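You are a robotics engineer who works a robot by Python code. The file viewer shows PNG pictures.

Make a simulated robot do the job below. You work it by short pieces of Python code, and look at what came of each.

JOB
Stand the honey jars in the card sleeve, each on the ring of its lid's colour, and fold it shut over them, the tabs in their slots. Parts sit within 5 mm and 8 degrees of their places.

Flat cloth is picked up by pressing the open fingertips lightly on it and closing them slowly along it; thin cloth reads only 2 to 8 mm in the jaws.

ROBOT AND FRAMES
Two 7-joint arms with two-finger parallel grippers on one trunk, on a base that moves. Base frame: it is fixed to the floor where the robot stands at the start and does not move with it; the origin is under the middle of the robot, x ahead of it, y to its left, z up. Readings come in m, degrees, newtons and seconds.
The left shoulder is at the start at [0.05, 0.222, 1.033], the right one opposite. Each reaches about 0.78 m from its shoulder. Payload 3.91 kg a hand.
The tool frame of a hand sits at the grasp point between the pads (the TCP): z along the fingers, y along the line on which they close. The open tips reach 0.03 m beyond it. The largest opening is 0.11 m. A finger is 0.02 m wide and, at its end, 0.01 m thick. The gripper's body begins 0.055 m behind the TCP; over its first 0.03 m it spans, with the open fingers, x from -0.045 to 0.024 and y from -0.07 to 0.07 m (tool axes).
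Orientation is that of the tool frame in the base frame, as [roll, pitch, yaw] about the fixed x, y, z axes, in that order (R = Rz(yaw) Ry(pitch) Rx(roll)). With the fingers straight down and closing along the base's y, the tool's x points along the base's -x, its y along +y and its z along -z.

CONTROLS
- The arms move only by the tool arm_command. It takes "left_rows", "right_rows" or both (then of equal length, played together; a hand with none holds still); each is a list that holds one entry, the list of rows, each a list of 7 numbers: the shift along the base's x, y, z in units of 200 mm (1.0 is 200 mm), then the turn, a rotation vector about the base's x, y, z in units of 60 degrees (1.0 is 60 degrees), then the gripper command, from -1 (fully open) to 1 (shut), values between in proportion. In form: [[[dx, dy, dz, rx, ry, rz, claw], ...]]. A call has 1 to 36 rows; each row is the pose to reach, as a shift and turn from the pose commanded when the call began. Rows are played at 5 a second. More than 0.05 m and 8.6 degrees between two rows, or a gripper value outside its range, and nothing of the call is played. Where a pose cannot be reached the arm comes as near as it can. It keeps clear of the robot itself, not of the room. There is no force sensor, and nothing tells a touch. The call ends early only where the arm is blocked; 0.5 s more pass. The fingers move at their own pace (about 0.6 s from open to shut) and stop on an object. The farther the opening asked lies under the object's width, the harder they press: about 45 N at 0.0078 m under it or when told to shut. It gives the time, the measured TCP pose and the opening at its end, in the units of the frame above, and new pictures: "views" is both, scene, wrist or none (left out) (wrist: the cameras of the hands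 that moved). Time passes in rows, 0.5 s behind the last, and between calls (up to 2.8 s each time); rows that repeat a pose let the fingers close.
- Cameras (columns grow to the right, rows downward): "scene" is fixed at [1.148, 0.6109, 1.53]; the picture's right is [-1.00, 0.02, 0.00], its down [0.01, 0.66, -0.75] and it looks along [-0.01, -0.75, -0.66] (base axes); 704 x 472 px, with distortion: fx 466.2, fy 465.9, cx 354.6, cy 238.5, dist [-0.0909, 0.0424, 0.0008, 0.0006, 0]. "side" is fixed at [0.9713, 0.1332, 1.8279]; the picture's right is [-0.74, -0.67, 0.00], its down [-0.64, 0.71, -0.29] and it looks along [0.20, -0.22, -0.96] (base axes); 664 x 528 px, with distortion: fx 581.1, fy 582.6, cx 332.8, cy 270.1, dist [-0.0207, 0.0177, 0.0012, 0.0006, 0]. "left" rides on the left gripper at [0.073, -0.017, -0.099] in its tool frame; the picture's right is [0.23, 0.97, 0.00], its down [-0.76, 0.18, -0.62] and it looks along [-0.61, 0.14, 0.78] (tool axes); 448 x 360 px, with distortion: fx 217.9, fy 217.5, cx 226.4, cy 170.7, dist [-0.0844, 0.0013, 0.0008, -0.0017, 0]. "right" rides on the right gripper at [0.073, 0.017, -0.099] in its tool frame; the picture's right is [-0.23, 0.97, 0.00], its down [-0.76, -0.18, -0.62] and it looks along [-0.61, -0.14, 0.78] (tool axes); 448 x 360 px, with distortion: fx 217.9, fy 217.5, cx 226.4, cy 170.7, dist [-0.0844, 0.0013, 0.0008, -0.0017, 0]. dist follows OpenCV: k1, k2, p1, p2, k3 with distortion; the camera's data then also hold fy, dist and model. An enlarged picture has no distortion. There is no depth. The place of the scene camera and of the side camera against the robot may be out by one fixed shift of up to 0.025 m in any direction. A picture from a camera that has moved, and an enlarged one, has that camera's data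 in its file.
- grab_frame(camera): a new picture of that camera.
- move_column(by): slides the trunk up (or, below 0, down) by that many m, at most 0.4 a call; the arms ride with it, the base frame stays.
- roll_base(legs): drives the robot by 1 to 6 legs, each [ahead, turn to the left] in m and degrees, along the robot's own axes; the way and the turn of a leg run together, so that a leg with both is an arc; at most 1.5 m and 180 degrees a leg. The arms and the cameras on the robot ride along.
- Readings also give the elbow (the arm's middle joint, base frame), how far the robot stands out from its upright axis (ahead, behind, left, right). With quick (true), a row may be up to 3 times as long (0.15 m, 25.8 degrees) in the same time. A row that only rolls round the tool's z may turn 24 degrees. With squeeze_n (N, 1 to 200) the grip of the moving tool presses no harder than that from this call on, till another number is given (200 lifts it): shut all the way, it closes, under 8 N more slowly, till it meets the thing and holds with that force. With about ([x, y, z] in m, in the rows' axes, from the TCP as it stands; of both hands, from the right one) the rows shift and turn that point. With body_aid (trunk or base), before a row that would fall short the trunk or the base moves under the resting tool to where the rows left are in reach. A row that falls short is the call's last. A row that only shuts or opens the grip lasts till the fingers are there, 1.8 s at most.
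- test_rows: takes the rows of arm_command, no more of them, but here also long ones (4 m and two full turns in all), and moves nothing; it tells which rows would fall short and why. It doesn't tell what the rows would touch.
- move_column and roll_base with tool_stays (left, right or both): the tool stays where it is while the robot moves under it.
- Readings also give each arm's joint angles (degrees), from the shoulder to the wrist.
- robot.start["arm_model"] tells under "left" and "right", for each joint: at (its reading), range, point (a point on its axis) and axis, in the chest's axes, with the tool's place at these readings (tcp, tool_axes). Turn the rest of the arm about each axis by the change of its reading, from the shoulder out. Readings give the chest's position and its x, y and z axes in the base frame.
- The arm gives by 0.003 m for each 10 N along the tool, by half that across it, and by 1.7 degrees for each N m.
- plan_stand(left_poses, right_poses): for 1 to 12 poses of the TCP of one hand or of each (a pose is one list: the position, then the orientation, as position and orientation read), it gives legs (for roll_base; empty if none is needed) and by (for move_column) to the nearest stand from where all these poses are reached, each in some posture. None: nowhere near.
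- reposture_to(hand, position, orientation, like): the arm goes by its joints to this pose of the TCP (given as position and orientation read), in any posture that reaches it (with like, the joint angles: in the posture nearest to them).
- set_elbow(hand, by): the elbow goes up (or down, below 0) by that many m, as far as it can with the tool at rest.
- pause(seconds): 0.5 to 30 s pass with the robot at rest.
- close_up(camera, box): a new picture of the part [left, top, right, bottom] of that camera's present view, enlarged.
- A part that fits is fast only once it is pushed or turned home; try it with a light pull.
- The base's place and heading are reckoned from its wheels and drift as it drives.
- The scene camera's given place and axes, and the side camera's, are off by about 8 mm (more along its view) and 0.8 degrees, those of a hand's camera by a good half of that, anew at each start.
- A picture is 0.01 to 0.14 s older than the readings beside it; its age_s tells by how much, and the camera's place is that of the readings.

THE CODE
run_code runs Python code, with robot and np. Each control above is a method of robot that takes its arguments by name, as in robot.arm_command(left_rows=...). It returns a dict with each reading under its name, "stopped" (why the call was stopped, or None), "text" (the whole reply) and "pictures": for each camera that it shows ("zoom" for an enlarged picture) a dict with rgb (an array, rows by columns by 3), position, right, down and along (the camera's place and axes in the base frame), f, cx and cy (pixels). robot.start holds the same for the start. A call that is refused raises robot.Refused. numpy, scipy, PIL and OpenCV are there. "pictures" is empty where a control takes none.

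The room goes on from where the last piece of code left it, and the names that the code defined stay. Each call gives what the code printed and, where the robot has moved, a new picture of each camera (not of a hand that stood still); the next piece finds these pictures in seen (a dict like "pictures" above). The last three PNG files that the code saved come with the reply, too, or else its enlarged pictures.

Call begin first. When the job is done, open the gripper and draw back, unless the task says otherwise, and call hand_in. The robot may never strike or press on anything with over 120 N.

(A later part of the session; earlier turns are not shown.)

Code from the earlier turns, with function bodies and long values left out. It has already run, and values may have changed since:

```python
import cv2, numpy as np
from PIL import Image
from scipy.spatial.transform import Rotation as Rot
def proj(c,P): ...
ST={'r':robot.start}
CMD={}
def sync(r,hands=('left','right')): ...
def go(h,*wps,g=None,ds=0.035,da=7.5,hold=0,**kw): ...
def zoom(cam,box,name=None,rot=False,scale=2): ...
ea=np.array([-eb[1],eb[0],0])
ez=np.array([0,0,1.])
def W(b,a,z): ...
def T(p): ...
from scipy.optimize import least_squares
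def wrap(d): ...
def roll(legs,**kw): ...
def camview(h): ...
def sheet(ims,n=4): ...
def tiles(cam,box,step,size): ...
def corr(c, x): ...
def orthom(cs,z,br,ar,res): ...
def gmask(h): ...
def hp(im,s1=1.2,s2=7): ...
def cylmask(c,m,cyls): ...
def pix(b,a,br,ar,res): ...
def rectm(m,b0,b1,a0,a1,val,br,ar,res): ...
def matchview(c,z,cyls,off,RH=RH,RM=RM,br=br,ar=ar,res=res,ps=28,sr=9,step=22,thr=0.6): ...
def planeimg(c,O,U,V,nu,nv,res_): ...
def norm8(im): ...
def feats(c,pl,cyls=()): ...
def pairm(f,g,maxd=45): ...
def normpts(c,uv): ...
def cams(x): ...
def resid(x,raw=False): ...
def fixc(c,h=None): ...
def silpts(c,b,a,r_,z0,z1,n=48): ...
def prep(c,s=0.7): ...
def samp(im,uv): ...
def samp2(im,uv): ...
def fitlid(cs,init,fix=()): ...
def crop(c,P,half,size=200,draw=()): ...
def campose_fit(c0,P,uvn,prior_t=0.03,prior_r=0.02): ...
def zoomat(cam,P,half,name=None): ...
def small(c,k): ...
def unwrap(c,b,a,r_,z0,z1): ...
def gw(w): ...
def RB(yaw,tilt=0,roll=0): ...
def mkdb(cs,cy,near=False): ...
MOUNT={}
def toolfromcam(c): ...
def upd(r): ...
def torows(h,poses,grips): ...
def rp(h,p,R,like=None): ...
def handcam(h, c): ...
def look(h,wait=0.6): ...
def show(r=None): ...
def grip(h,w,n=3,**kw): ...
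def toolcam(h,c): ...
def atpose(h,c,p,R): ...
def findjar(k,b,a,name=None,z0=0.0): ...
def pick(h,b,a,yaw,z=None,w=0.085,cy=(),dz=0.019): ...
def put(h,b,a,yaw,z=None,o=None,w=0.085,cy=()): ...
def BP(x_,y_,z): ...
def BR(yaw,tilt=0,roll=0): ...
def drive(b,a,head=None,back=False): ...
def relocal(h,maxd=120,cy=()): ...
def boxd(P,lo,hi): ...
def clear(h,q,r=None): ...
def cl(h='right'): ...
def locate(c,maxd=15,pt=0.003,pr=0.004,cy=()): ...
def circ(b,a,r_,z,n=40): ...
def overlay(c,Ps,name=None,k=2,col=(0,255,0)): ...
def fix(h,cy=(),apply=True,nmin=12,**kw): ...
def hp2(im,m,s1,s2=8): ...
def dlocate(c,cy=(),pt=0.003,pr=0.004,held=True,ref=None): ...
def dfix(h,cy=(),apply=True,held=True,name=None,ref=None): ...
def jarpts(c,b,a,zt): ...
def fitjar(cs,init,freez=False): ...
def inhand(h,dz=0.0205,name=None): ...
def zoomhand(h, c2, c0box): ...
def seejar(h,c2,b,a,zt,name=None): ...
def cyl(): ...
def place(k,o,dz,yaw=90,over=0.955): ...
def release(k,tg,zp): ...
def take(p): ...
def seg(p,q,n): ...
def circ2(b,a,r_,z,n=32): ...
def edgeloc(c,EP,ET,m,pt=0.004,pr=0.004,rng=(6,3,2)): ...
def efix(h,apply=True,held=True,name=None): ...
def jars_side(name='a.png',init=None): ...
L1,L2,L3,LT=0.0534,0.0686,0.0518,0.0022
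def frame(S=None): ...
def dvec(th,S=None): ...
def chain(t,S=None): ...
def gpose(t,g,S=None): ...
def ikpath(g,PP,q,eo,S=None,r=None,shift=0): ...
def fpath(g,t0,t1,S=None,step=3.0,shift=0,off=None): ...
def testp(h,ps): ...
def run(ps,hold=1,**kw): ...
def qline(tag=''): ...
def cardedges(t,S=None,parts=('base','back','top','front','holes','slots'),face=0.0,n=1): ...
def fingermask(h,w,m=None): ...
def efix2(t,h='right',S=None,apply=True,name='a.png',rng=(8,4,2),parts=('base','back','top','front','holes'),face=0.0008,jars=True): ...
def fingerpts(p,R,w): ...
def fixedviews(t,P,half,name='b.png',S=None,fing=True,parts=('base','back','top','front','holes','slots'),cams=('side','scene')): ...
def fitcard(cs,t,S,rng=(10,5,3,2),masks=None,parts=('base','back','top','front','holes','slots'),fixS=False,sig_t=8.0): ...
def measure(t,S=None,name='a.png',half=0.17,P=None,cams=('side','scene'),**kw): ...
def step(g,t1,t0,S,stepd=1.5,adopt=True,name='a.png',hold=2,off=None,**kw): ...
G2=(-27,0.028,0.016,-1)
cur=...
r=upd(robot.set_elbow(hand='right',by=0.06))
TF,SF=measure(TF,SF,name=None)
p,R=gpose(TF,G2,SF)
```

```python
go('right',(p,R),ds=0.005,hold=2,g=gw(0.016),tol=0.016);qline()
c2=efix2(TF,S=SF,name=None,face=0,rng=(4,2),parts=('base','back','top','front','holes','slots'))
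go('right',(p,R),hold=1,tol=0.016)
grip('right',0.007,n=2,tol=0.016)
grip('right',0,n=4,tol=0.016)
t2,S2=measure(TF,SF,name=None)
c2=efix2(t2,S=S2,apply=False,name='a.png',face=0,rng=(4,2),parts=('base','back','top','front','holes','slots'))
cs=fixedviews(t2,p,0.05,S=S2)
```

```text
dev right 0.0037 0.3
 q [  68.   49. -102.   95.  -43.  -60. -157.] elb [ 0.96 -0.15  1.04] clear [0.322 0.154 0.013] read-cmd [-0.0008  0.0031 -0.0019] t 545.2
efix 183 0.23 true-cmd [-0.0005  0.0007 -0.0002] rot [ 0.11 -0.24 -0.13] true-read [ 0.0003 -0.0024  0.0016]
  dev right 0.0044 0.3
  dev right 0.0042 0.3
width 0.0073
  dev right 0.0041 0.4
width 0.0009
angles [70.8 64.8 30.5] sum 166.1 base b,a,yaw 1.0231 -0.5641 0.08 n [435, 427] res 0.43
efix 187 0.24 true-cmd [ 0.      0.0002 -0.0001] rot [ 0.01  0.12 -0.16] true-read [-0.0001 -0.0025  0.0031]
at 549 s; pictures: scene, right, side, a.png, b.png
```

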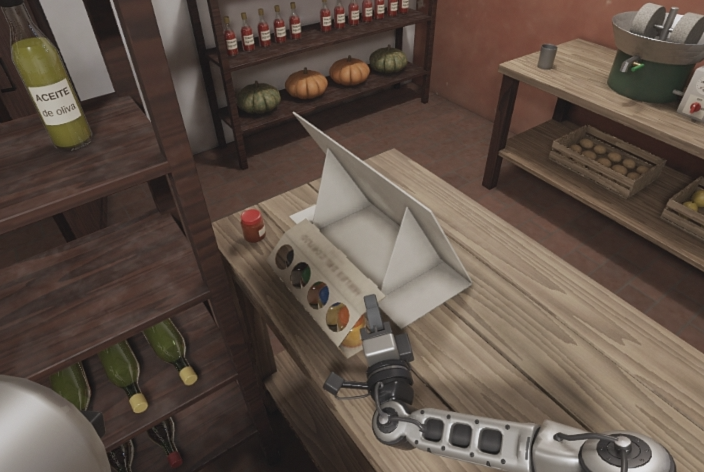

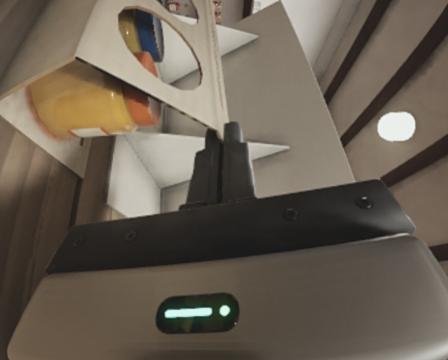

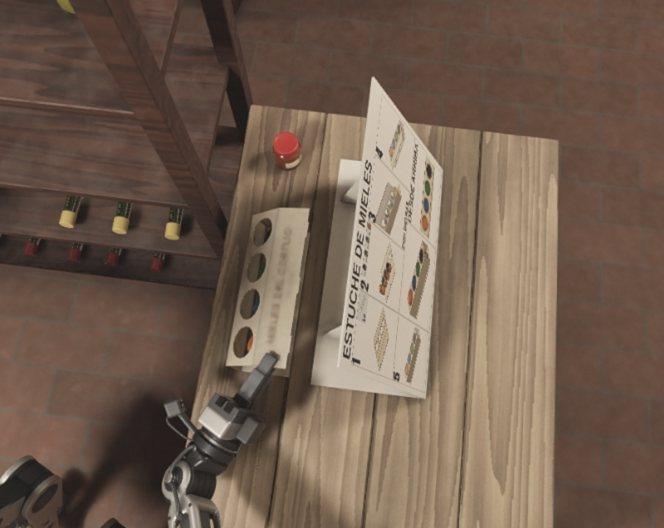

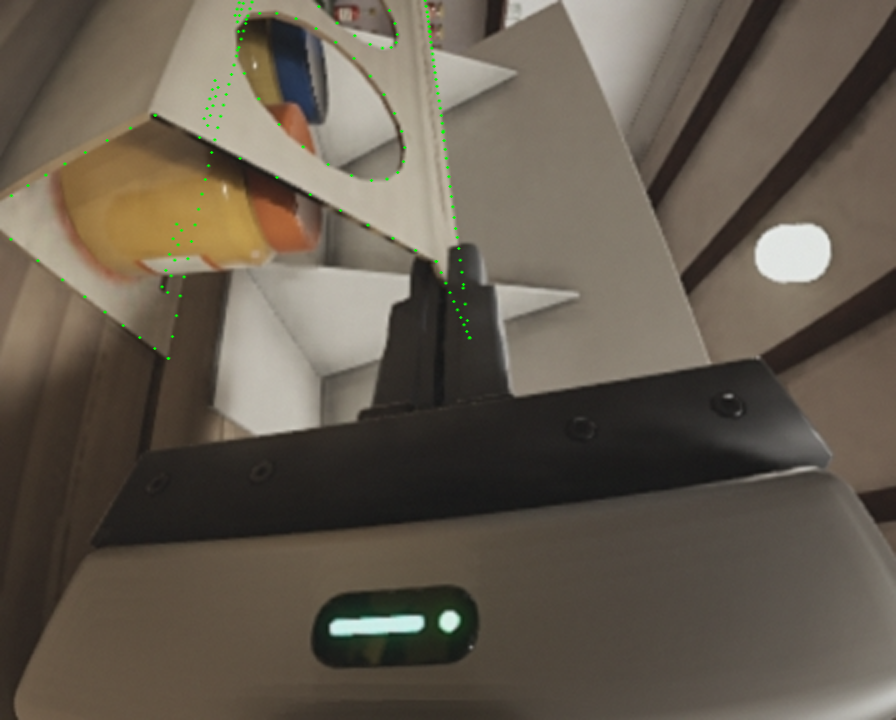

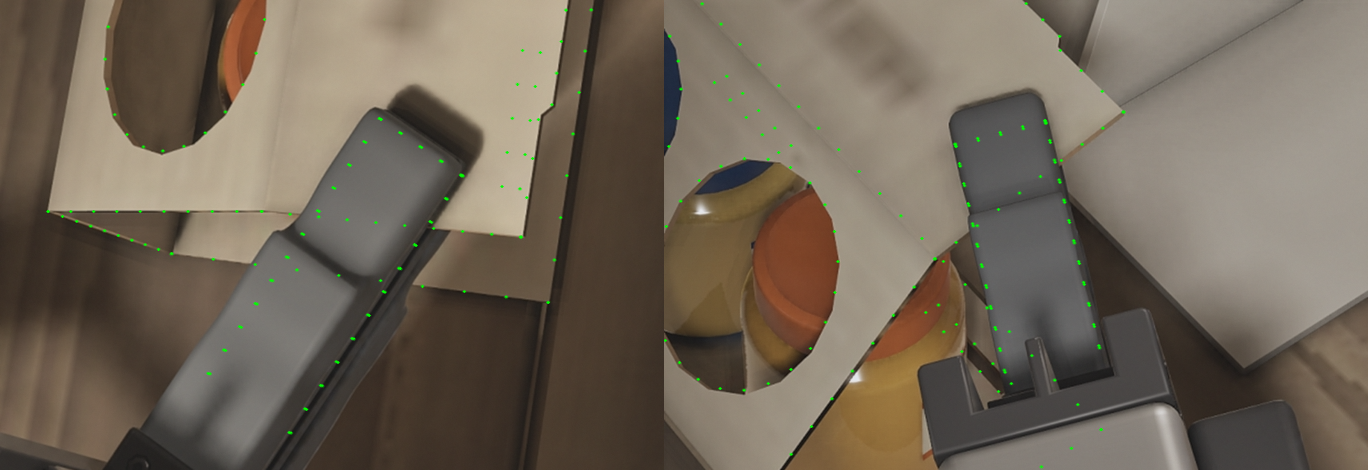

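```python
t2,S2=step(G2,(77,60,56),t2,S2,name=None)
t2,S2=step(G2,(83,60,78),t2,S2,name='a.png')
t2,S2=step(G2,(89,66,86),t2,S2,name='b.png')
```

```text
model-cmd [0.0003 0.     0.0005] [-0.   0.3  0. ]
  dev right 0.0039 0.8
 q [  68.   52.  -97.   98.  -28.  -52. -146.] elb [ 0.96 -0.13  1.04] clear [0.322 0.131 0.019] read-cmd [ 0.0001  0.002  -0.0033] t 553.0
w 0.0009
angles [74.2 62.2 54.1] sum 190.5 base b,a,yaw 1.02 -0.5645 0.12 n [432, 389] res 0.45
  model-cmd [-0.0003 -0.0004  0.0006] [-0.   2.5  0. ]
  dev right 0.0035 0.8
 q [  69.   55.  -92.   97.  -10.  -38. -136.] elb [ 0.95 -0.12  1.05] clear [0.323 0.118 0.015] read-cmd [ 0.      0.0016 -0.0031] t 557.7
w 0.0009
angles [78.3 63.6 76.3] sum 218.3 base b,a,yaw 1.0152 -0.5638 0.61 n [409, 359] res 0.36
  model-cmd [-0.0003 -0.0002  0.0009] [-0.   2.7  0.5]
  dev right 0.0059 0.4
 q [  69.   57.  -91.   92.    4.  -24. -130.] elb [ 0.95 -0.11  1.06] clear [0.326 0.102 0.014] read-cmd [ 0.0001  0.0017 -0.0056] t 561.4
w 0.0009
angles [86.9 68.7 83.4] sum 239.0 base b,a,yaw 1.0142 -0.5634 1.06 n [393, 389] res 0.43
at 561 s; pictures: scene, right, side, a.png, b.png
```

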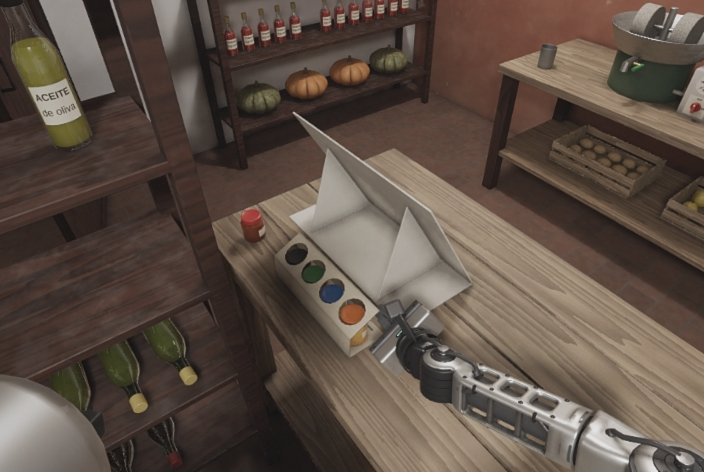

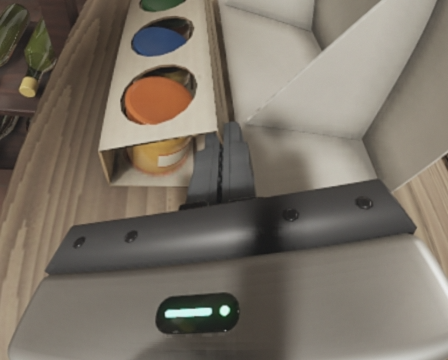

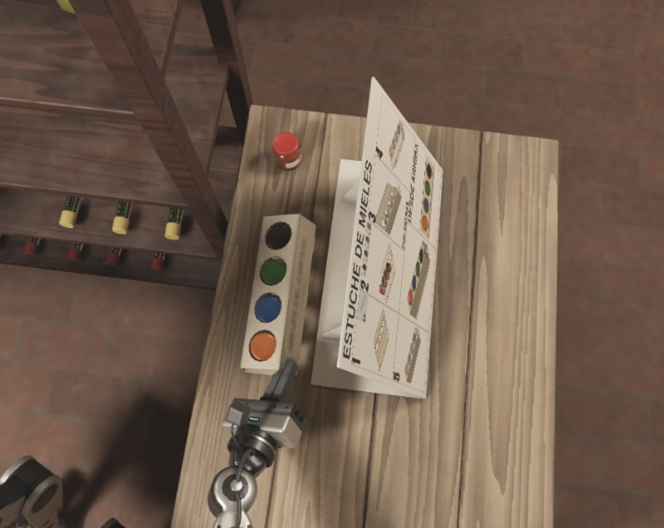

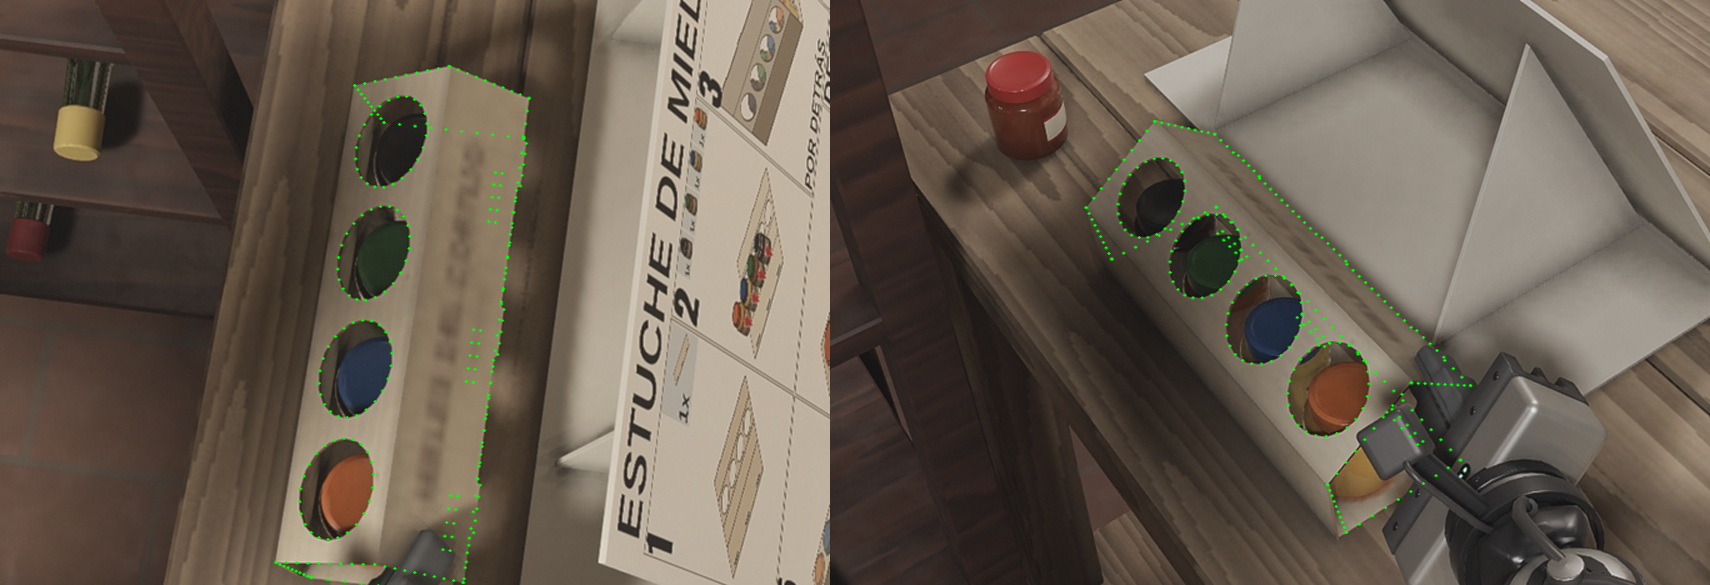

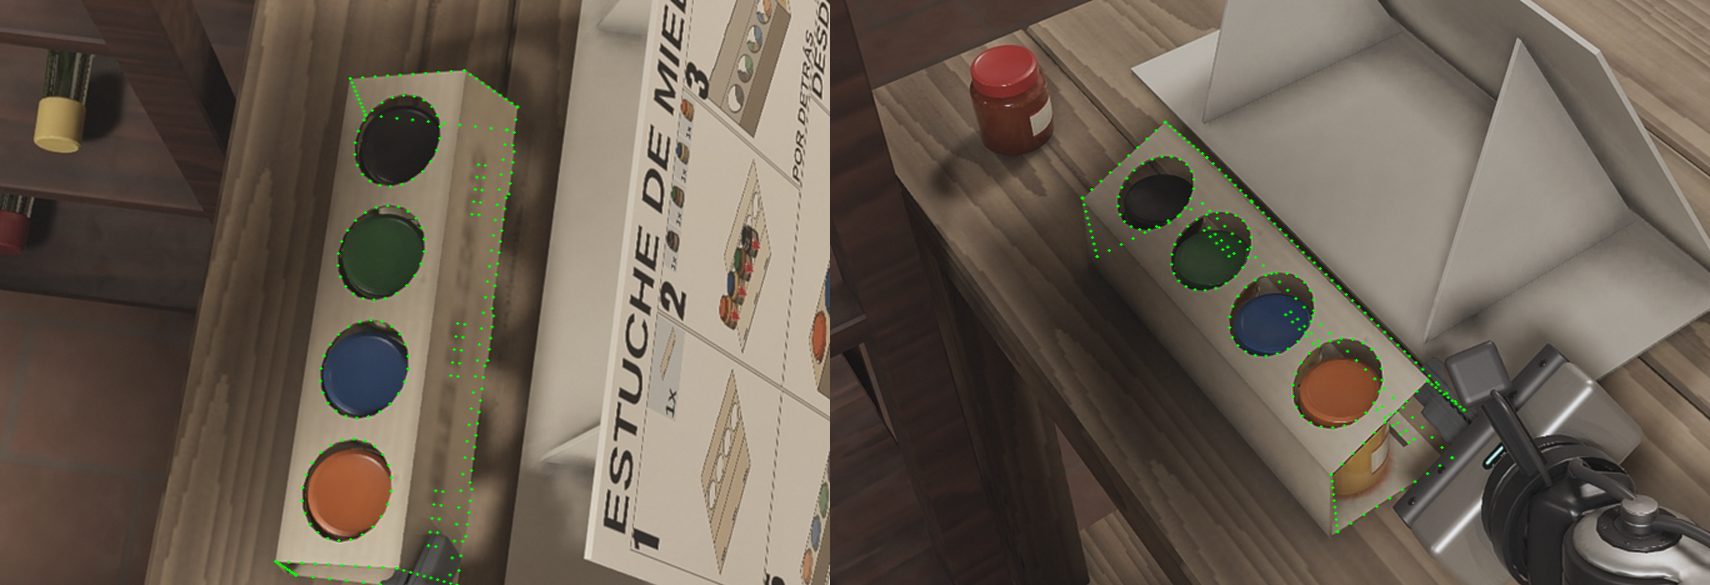

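```python
TK=0.002;LN=0.2570
def panels(t,S):
    O,B,A=frame(S);c=np.cumsum(t);_,H2,H3,d3=chain(t,S)
    return [(O-0.0796*B,B,0.0796,'base'),(O,dvec(c[0],S),L1,'back'),(H2,dvec(c[1],S),L2,'top'),(H3,d3,L3,'front')],A
def jarcent(S): O,B,A=frame(S);return [O-0.0345*B-(0.037+0.061*i)*A for i in range(4)]
def visible(P,cam,t,S,hand=True):
    C=cam['position'];D=C-P;Ln_=np.linalg.norm(D,axis=1);D=D/Ln_[:,None];vis=np.ones(len(P),bool);pl,A=panels(t,S)
    for P0,d,L,nm in pl:
        n=np.cross(d,A);den=D@n;s=((P0-P)@n)/np.where(abs(den)<1e-6,1e-6,den);Q=P+D*s[:,None]-P0;u=Q@d;v=-(Q@A)
        hit=(s>0.004)&(s<Ln_)&(u>0)&(u<L)&(v>0)&(v<LN)&(abs((P-P0)@n)>0.0016)
        if nm=='top':
            for i in range(4): hit&=np.hypot(u-0.0344,v-0.037-0.061*i)>0.024
        vis&=~hit
    ss=np.linspace(0.003,0.16,54);Q=P[:,None]+D[:,None]*ss[None,:,None];ins=ss[None]<Ln_[:,None]-0.01
    for J in jarcent(S):
        r_=np.hypot(Q[...,0]-J[0],Q[...,1]-J[1]);h_=Q[...,2]-J[2]
        vis&=~((((r_<0.0262)&(h_<0.047))|((r_<0.0226)&(h_<0.0615)))&(h_>0)&ins).any(1)
    if hand:
        p,R=CMD['right'];w=ST['r']['right_gripper_width'];ss=np.linspace(0.0,0.3,100);Q=(P[:,None]+D[:,None]*ss[None,:,None]-p)@R;x_,y_,z_=Q[...,0],Q[...,1],Q[...,2];ins=ss[None]<Ln_[:,None]-0.03
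        h_=((abs(x_+0.001)<0.014)&(abs(y_)<w/2+np.where(z_>0.003,0.012,0.019))&(z_<0.03)&(z_>-0.06))|((x_>-0.048)&(x_<0.027)&(abs(y_)<0.073)&(z_<-0.052)&(z_>-0.13))|((np.hypot(x_,y_)<0.055)&(z_<-0.1)&(z_>-0.35))
        if cam['h'] in('side','scene'): h_|=np.linalg.norm(Q-MOUNT['right'][0]-[0.006,0,-0.008],axis=2)<0.028
        vis&=~(h_&ins).any(1)
    return vis
def edges2(t,S,cam,n=2):
    # outline of the face that is turned to the camera, panel by panel
    pl,A=panels(t,S);E=[];O,B,_=frame(S)
    for P0,d,L,nm in pl:
        nn=np.cross(d,A);sg=np.sign((cam['position']-P0-d*L/2)@nn);F=P0+nn*sg*TK/2
        E+=[seg(F+0.002*d-k*A,F+(L-0.002)*d-k*A,12*n) for k in(0,LN)]
        if nm=='base':
            E.append(seg(F,F-LN*A,25*n))
            for a0 in(0.037,0.1285,0.22):
                for db in(0.0093,0.0131): E.append(seg(F+db*d-(a0-0.013)*A,F+db*d-(a0+0.013)*A,5*n))
        if nm=='top':
            u=np.linspace(0,2*np.pi,20*n,endpoint=False)[:,None]
            for i in range(4): E.append((F+0.0344*d-(0.037+0.061*i)*A+0.0252*(np.cos(u)*d+np.sin(u)*A),-np.sin(u)*d+np.cos(u)*A))
        if nm=='front':
            e=F+L*d
            for a0,a1 in((0,0.022),(0.052,0.113),(0.144,0.205),(0.235,LN)): E.append(seg(e-a0*A,e-a1*A,int((a1-a0)/0.008)*n+1))
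        if nm in('back','front'):
            E.append(seg(F+(0.0 if nm=='front' else 0.0)*d,F-LN*A,15*n))
        if nm=='back': E.append(seg(F+L*d,F+L*d-LN*A,15*n))
    return np.vstack([e[0] for e in E]),np.vstack([e[1] for e in E])
def fitcard2(cs,t,S,rng=(10,6,3,2)):
    nw=1;x_=np.zeros(12)
    def un(x_): return np.array(t,float)+x_[:3],dict(S,b=S['b']+x_[3]*0.001,a=S['a']+x_[4]*0.001,yaw=S['yaw']+x_[5]*0.2)
    cm=lambda c,x_: c if c['h'] in('side','scene') else corr(c,x_[6:]*0.001)
    for sr0 in rng:
        tt,SS=un(x_);obs=[]
        for c0 in cs:
            c=cm(c0,x_);EP,ET=edges2(tt,SS,c);Q=EP-c['position'];dep=Q@c['along'];fr=(dep>0.02)&(np.hypot(Q@c['right'],Q@c['down'])<1.4*dep)
            ok=fr&visible(EP,c,tt,SS);EP2=np.where(fr[:,None],EP,c['position']+c['along']);im=prep(c0,0.8)
            sr=sr0*(1 if c['h'] in('side','scene') else 1.5)
            uv=proj(c,EP2);tg_=proj(c,EP2+ET*1e-4)-uv;nr=np.c_[tg_[:,1],-tg_[:,0]];nr/=np.linalg.norm(nr,axis=1)[:,None]+1e-12
            H_,W_=im.shape[:2];ok&=(uv[:,0]>sr)&(uv[:,0]<W_-sr)&(uv[:,1]>sr)&(uv[:,1]<H_-sr)
            ds=np.arange(-sr,sr+.01,0.5);G=np.array([np.linalg.norm(samp2(im,uv+nr*(d+0.8))-samp2(im,uv+nr*(d-0.8)),axis=1) for d in ds])
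            k=G.argmax(0);good=ok&(G.max(0)>0.35)&(k>0)&(k<len(ds)-1);obs.append((c0,np.where(good)[0],(uv+nr*ds[k][:,None])[good],nr[good],c))
        def f(y):
            tt,SS=un(y);e=np.concatenate([((proj(cm(c0,y),edges2(tt,SS,cl_)[0][i])-tu)*nr).sum(1)/(0.9 if c0['h'] in('side','scene') else 1.5) for c0,i,tu,nr,cl_ in obs if len(i)])
            return np.r_[e/(1+e**2)**0.4,y[:3]/8,y[3:6]/4,y[6:9]/3,y[9:]/6]
        s=least_squares(f,x_,max_nfev=15);x_=s.x
    t2,S2=un(x_);O,B,A=frame(S2);_,H2,H3,d3=chain(t2,S2);tip=H3+(L3+LT)*d3-O
    print('angles',t2.round(1),'sum',round(t2.sum(),1),'base',round(S2['b'],4),round(S2['a'],4),round(S2['yaw'],2),'n',[len(o[1]) for o in obs],'| tab tip: out of slot centre %.1f mm, above base face %.1f mm'%((-(tip@B)-0.0684)*1000,(tip[2]-0.001)*1000))
    return t2,S2,[cm(c,x_) for c in cs]
def wristzoom(box=(80,0,310,200)):
    z=zoom('right',box);z=atpose('right',z,*CMD['right']);z['h']='z';return z
def measure2(t,S,name='a.png',wrist=True,box=(80,0,310,200),**kw):
    O,B,A=frame(S);P=O-0.04*B+0.03*ez-0.128*A
    cs=[zoomat(cam,P,0.155) for cam in('side','scene')]+([wristzoom(box)] if wrist else [])
    t2,S2,cc=fitcard2(cs,t,S,**kw)
    if wrist: c=dict(cc[2],h='right');ST['true']=toolfromcam(c);print('   hand true-cmd',T(ST['true'][0]-CMD['right'][0]),T(np.degrees(Rot.from_matrix(ST['true'][1]@CMD['right'][1].T).as_rotvec())).round(2))
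    if name:
        ims=[]
        for c in cc:
            EP=edges2(t2,S2,c,1)[0];k=640/c['rgb'].shape[0];im=overlay(c,[EP[visible(EP,c,t2,S2)]],k=k)
            if c['h']=='side': im=im[:,220:600]
            if c['h']=='scene': im=im[:,180:800]
            ims.append(im[:638])
        Image.fromarray(np.hstack(ims)).save(name)
    return t2,S2
t3,S3=measure2((84,72,83),dict(S2,b=1.019,yaw=0.6),rng=(14,10,6,3,2))
```

```text
angles [92.1 63.6 84.7] sum 240.4 base 1.0187 -0.5629 1.08 n [332, 398, 237] | tab tip: out of slot centre 22.8 mm, above base face 33.7 mm
   hand true-cmd [-0.     -0.0004 -0.0002] [-0.15  0.12  0.35]
at 561 s; pictures: a.png
```

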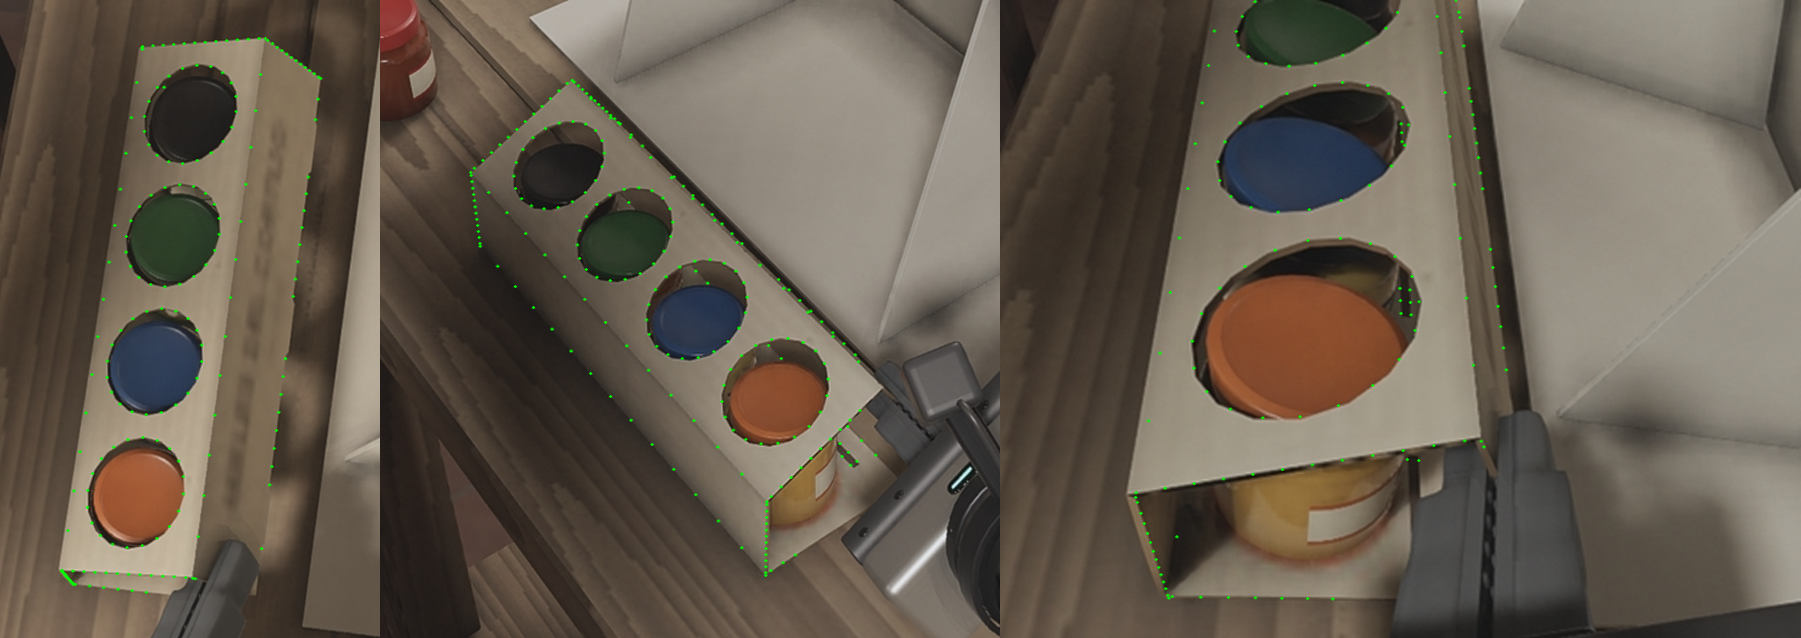

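```python
def flapF(t,S):
    O,B,A=frame(S);_,_,H3,d=chain(t,S);return H3,np.stack([d,A,np.cross(d,A)],1)
def step2(t1,t0,S,stepd=1.0,hold=3,extra=None,**kw):
    CMD['right']=ST['true'];P0,F0=flapF(t0,S);p,R=CMD['right'];rp_,rR=F0.T@(p-P0),F0.T@R
    pn,Rn=gpose(t0,G2,S);print('  pinch vs plan',F0.T@(p-pn),np.degrees(Rot.from_matrix(F0.T@R@Rn.T@F0).as_rotvec()).round(1))
    t0=np.array(t0,float);t1=np.array(t1,float);n=max(2,int(np.ceil(max(abs(np.cumsum(t1-t0)))/stepd)));ps=[]
    for i in range(1,n+1):
        P,F=flapF(t0+(t1-t0)*i/n,S);ps.append((P+F@rp_+(0 if extra is None else extra*i/n),F@rR))
    run(ps,hold=hold);qline()
    return measure2(t1,S,**kw)
t3,S3=step2((90.5,74,86),t3,S3,name='a.png')
t3,S3=step2((90,81,88),t3,S3,name='b.png')
```

```text
pinch vs plan [-0.0004 -0.0005 -0.0004] [ 0.2 -0.5 -0.1]
  dev right 0.0042 0.4
 q [  70.   57.  -93.   89.   12.  -17. -128.] elb [ 0.95 -0.12  1.06] clear [0.326 0.1   0.014] read-cmd [ 0.0003  0.0014 -0.0039] t 564.6
angles [90.3 73.7 86.2] sum 250.2 base 1.0179 -0.5629 1.22 n [333, 319, 217] | tab tip: out of slot centre 16.1 mm, above base face 20.6 mm
   hand true-cmd [-0.0004  0.0001  0.001 ] [0.05 0.08 0.13]
  pinch vs plan [-0.0007 -0.0003 -0.0003] [ 0.2 -0.7 -0. ]
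  dev right 0.005 0.2
 q [  72.   56.  -96.   86.   19.  -11. -125.] elb [ 0.95 -0.11  1.06] clear [0.326 0.102 0.015] read-cmd [ 0.0003  0.0015 -0.0048] t 567.2
angles [89.8 80.9 88.4] sum 259.0 base 1.0178 -0.5629 1.2 n [375, 312, 247] | tab tip: out of slot centre 9.4 mm, above base face 10.6 mm
   hand true-cmd [ 0.0003 -0.0001  0.0004] [ 0.   -0.02 -0.15]
at 567 s; pictures: scene, right, side, a.png, b.png
```

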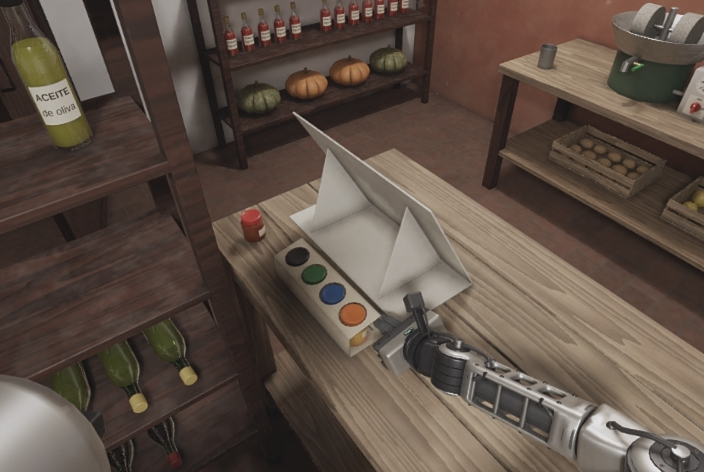

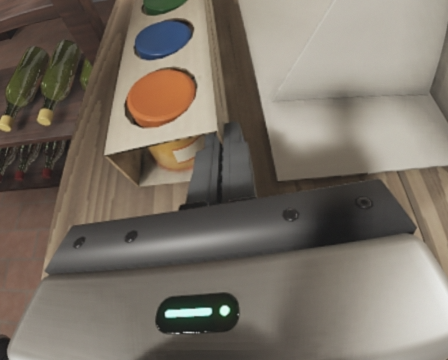

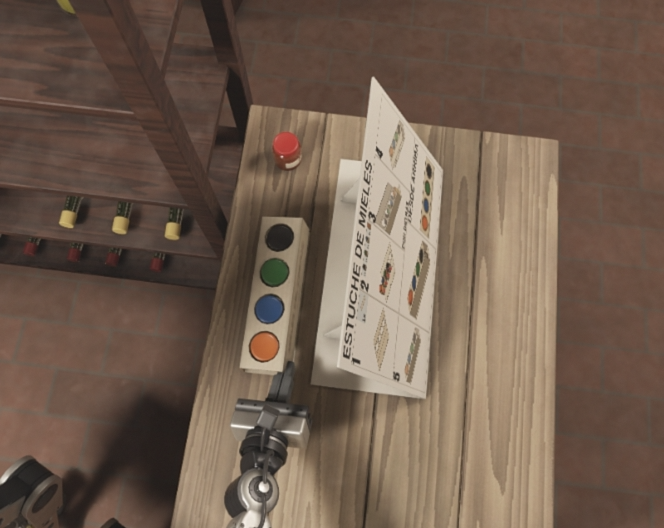

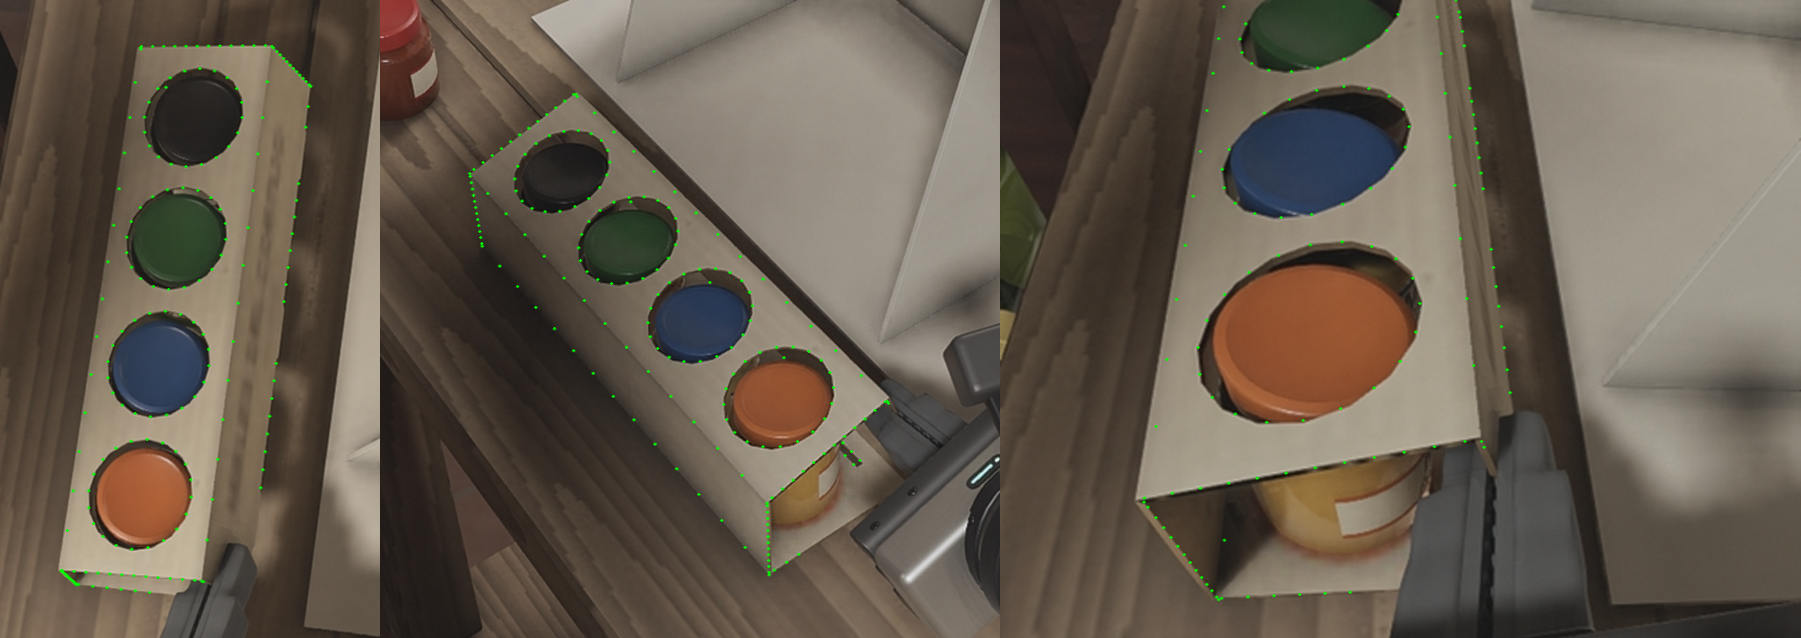

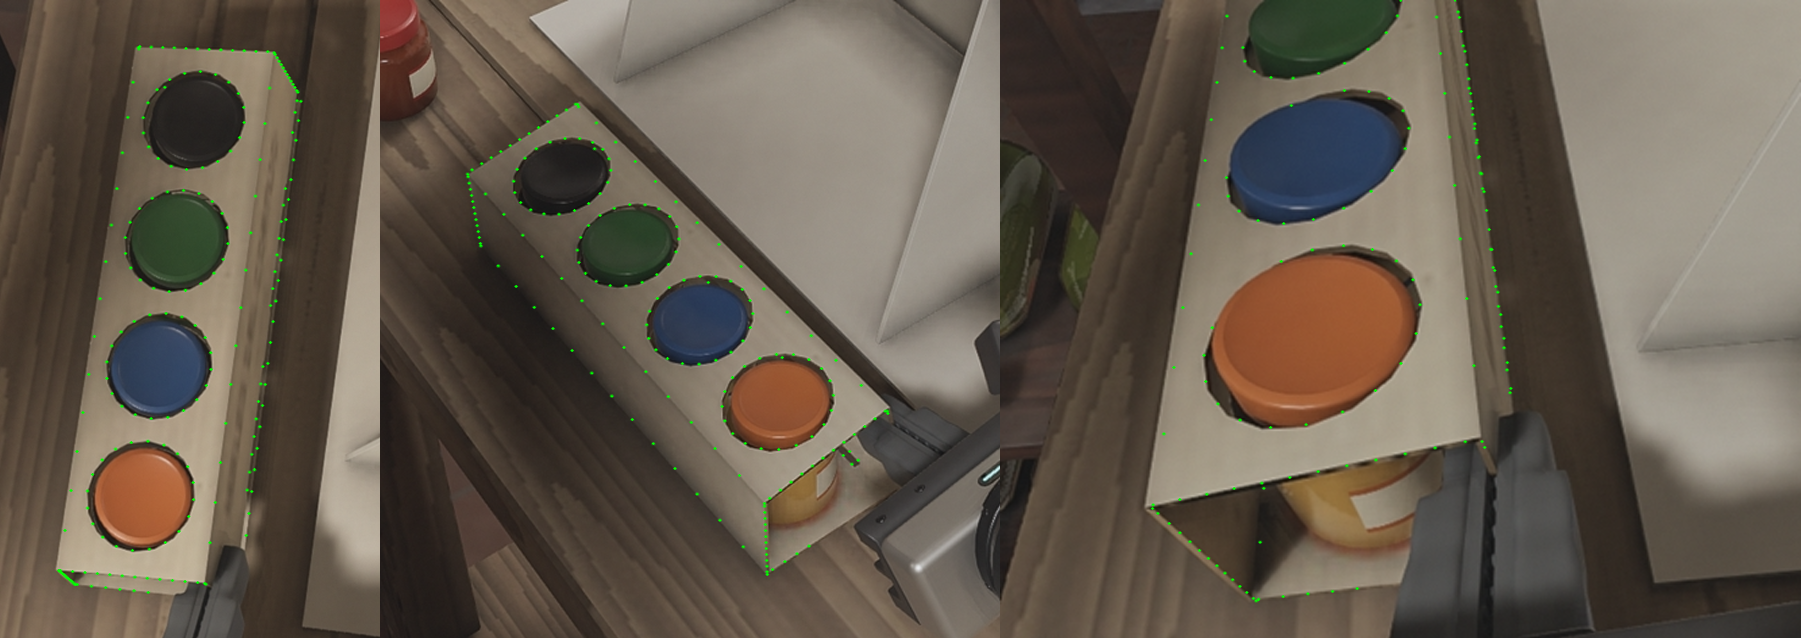

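```python
def tabviews(t,S,name='b.png'):
    O,B,A=frame(S);ims=[]
    for a0 in(0.037,0.1285,0.22):
        c=zoomat('side',O-0.0684*B-a0*A+0.004*ez,0.045)
        im=crop(c,O-0.0684*B-a0*A+0.004*ez,0.026,440);ims.append((255*np.clip(im/max(1,np.percentile(im,99.5)),0,1)**0.8).astype('u1'))
    c=zoomat('scene',O-0.0684*B-0.025*A+0.008*ez,0.04);im=crop(c,O-0.0684*B-0.025*A+0.008*ez,0.026,440);ims.append((255*np.clip(im/max(1,np.percentile(im,99.5)),0,1)**0.8).astype('u1'))
    Image.fromarray(np.hstack(ims)).save(name)
t3,S3=step2((90,85,91),t3,S3,name=None)
t3,S3=step2((90,87,92),t3,S3,name='a.png');tabviews(t3,S3)
```

```text
pinch vs plan [-0.0007 -0.0004 -0.0002] [ 0.3 -0.7  0. ]
  dev right 0.0061 0.2
 q [  74.   56. -100.   84.   25.   -6. -123.] elb [ 0.95 -0.12  1.07] clear [0.327 0.104 0.017] read-cmd [ 0.0008  0.0016 -0.0058] t 569.3
angles [90.2 85.3 90.8] sum 266.2 base 1.0179 -0.5629 1.13 n [376, 300, 237] | tab tip: out of slot centre 3.7 mm, above base face 3.9 mm
   hand true-cmd [-0.0003  0.0003 -0.0004] [ 0.03  0.14 -0.12]
  pinch vs plan [-0.0009 -0.0003 -0.0004] [ 0.3 -0.4  0. ]
  dev right 0.0031 0.2
 q [  76.   56. -103.   83.   27.   -4. -122.] elb [ 0.95 -0.12  1.07] clear [0.328 0.101 0.019] read-cmd [ 0.0007  0.0006 -0.003 ] t 570.6
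angles [90.4 86.5 92.4] sum 269.3 base 1.0179 -0.5629 1.13 n [407, 283, 261] | tab tip: out of slot centre 1.2 mm, above base face 2.2 mm
   hand true-cmd [-0.0002 -0.0001  0.0002] [ 0.   -0.08 -0.09]
at 571 s; pictures: scene, right, side, a.png, b.png
```

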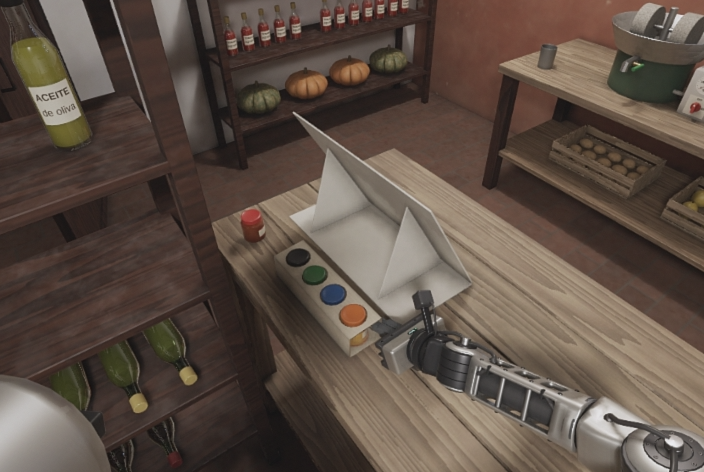

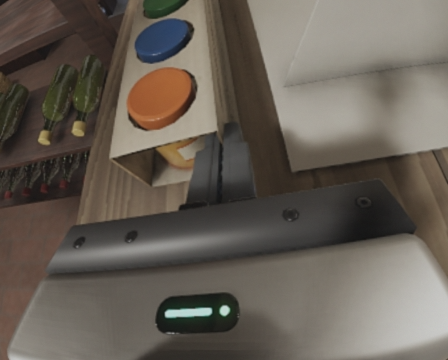

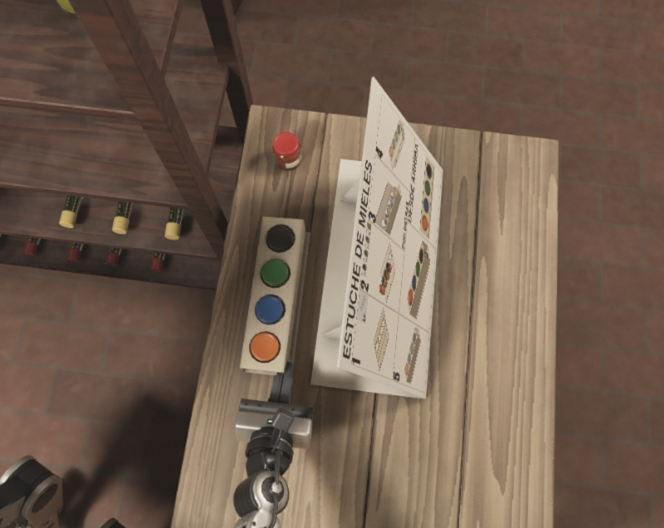

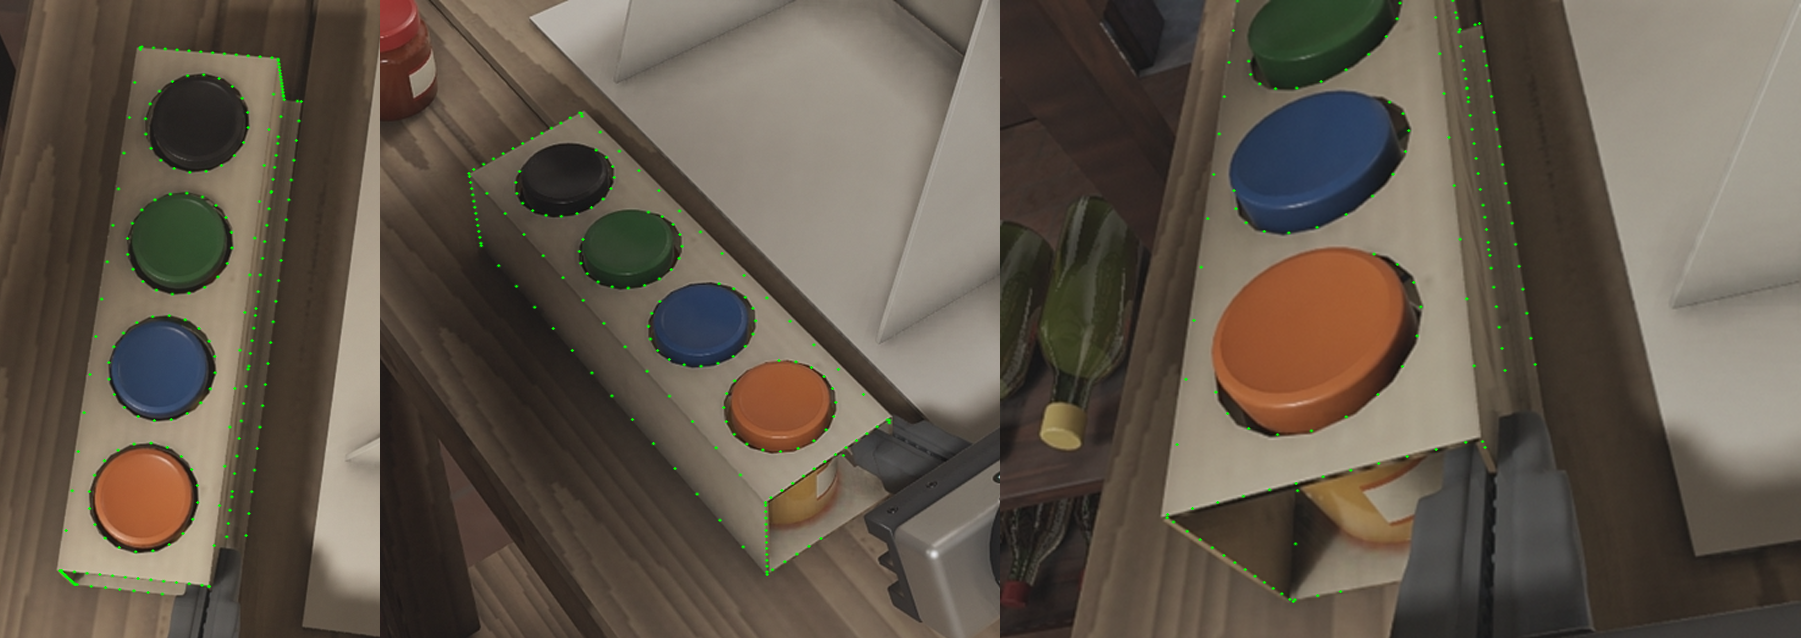

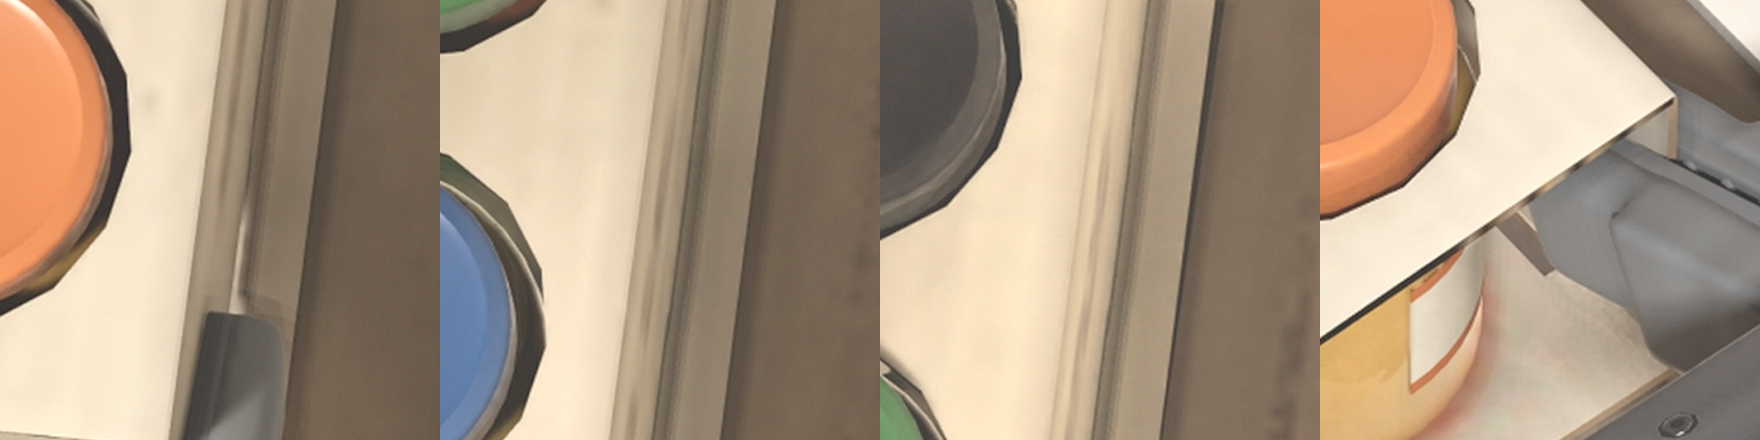

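```python
print(t3,S3)
tabviews(t3,S3)
```

```text
[90.4095 86.4527 92.4169] {'b': np.float64(1.017880052422485), 'a': np.float64(-0.562905641157056), 'yaw': np.float64(1.132624132157434), 'z': np.float64(0.8254332621743136)}
at 571 s; pictures: b.png
```

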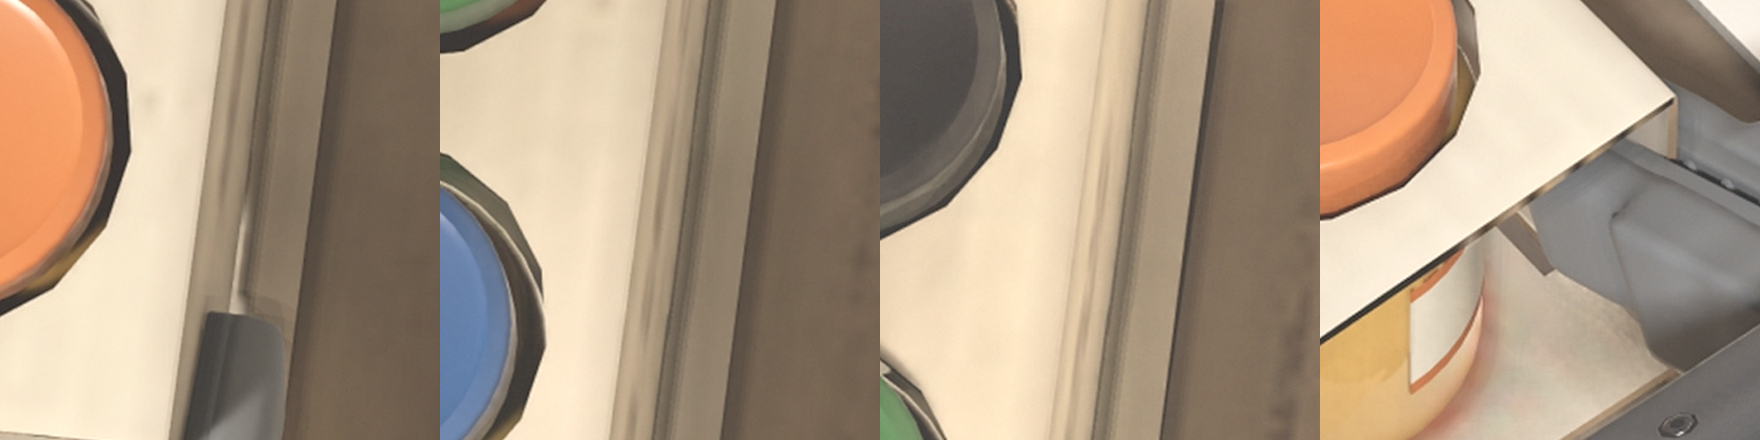

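```python
def tip(t,S):
    O,B,A=frame(S);_,_,H3,d=chain(t,S);P=H3+(L3+LT)*d-O
    return round(1000*(-(P@B)-0.0684),2),round(1000*(P[2]-0.001),2)
for t in [t3,(90,87.5,92.5),(90,88,92),(90,89,91),(90,90,90),(90.4,87.5,92.5)]:print(t,tip(t,S3))
t3,S3=step2((90.2,87.6,92.4),t3,S3)
tabviews(t3,S3)
```

```text
[90.4095 86.4527 92.4169] (np.float64(1.16), np.float64(2.16))
(90, 87.5, 92.5) (np.float64(0.13), np.float64(1.39))
(90, 88, 92) (np.float64(0.16), np.float64(0.79))
(90, 89, 91) (np.float64(0.19), np.float64(-0.4))
(90, 90, 90) (np.float64(0.2), np.float64(-1.6))
(90.4, 87.5, 92.5) (np.float64(0.15), np.float64(0.91))
  pinch vs plan [-0.0009 -0.0003 -0.0003] [ 0.4 -0.2  0. ]
  dev right 0.0055 0.4
 q [  76.   55. -104.   82.   28.   -3. -122.] elb [ 0.95 -0.13  1.07] clear [0.328 0.099 0.019] read-cmd [ 0.0009  0.002  -0.0051] t 571.7
angles [90.5 87.3 92.2] sum 269.9 base 1.0179 -0.5629 1.14 n [408, 271, 259] | tab tip: out of slot centre 0.6 mm, above base face 1.1 mm
   hand true-cmd [-0.0003 -0.     -0.    ] [-0.05  0.23  0.16]
at 572 s; pictures: scene, side, a.png, b.png
```

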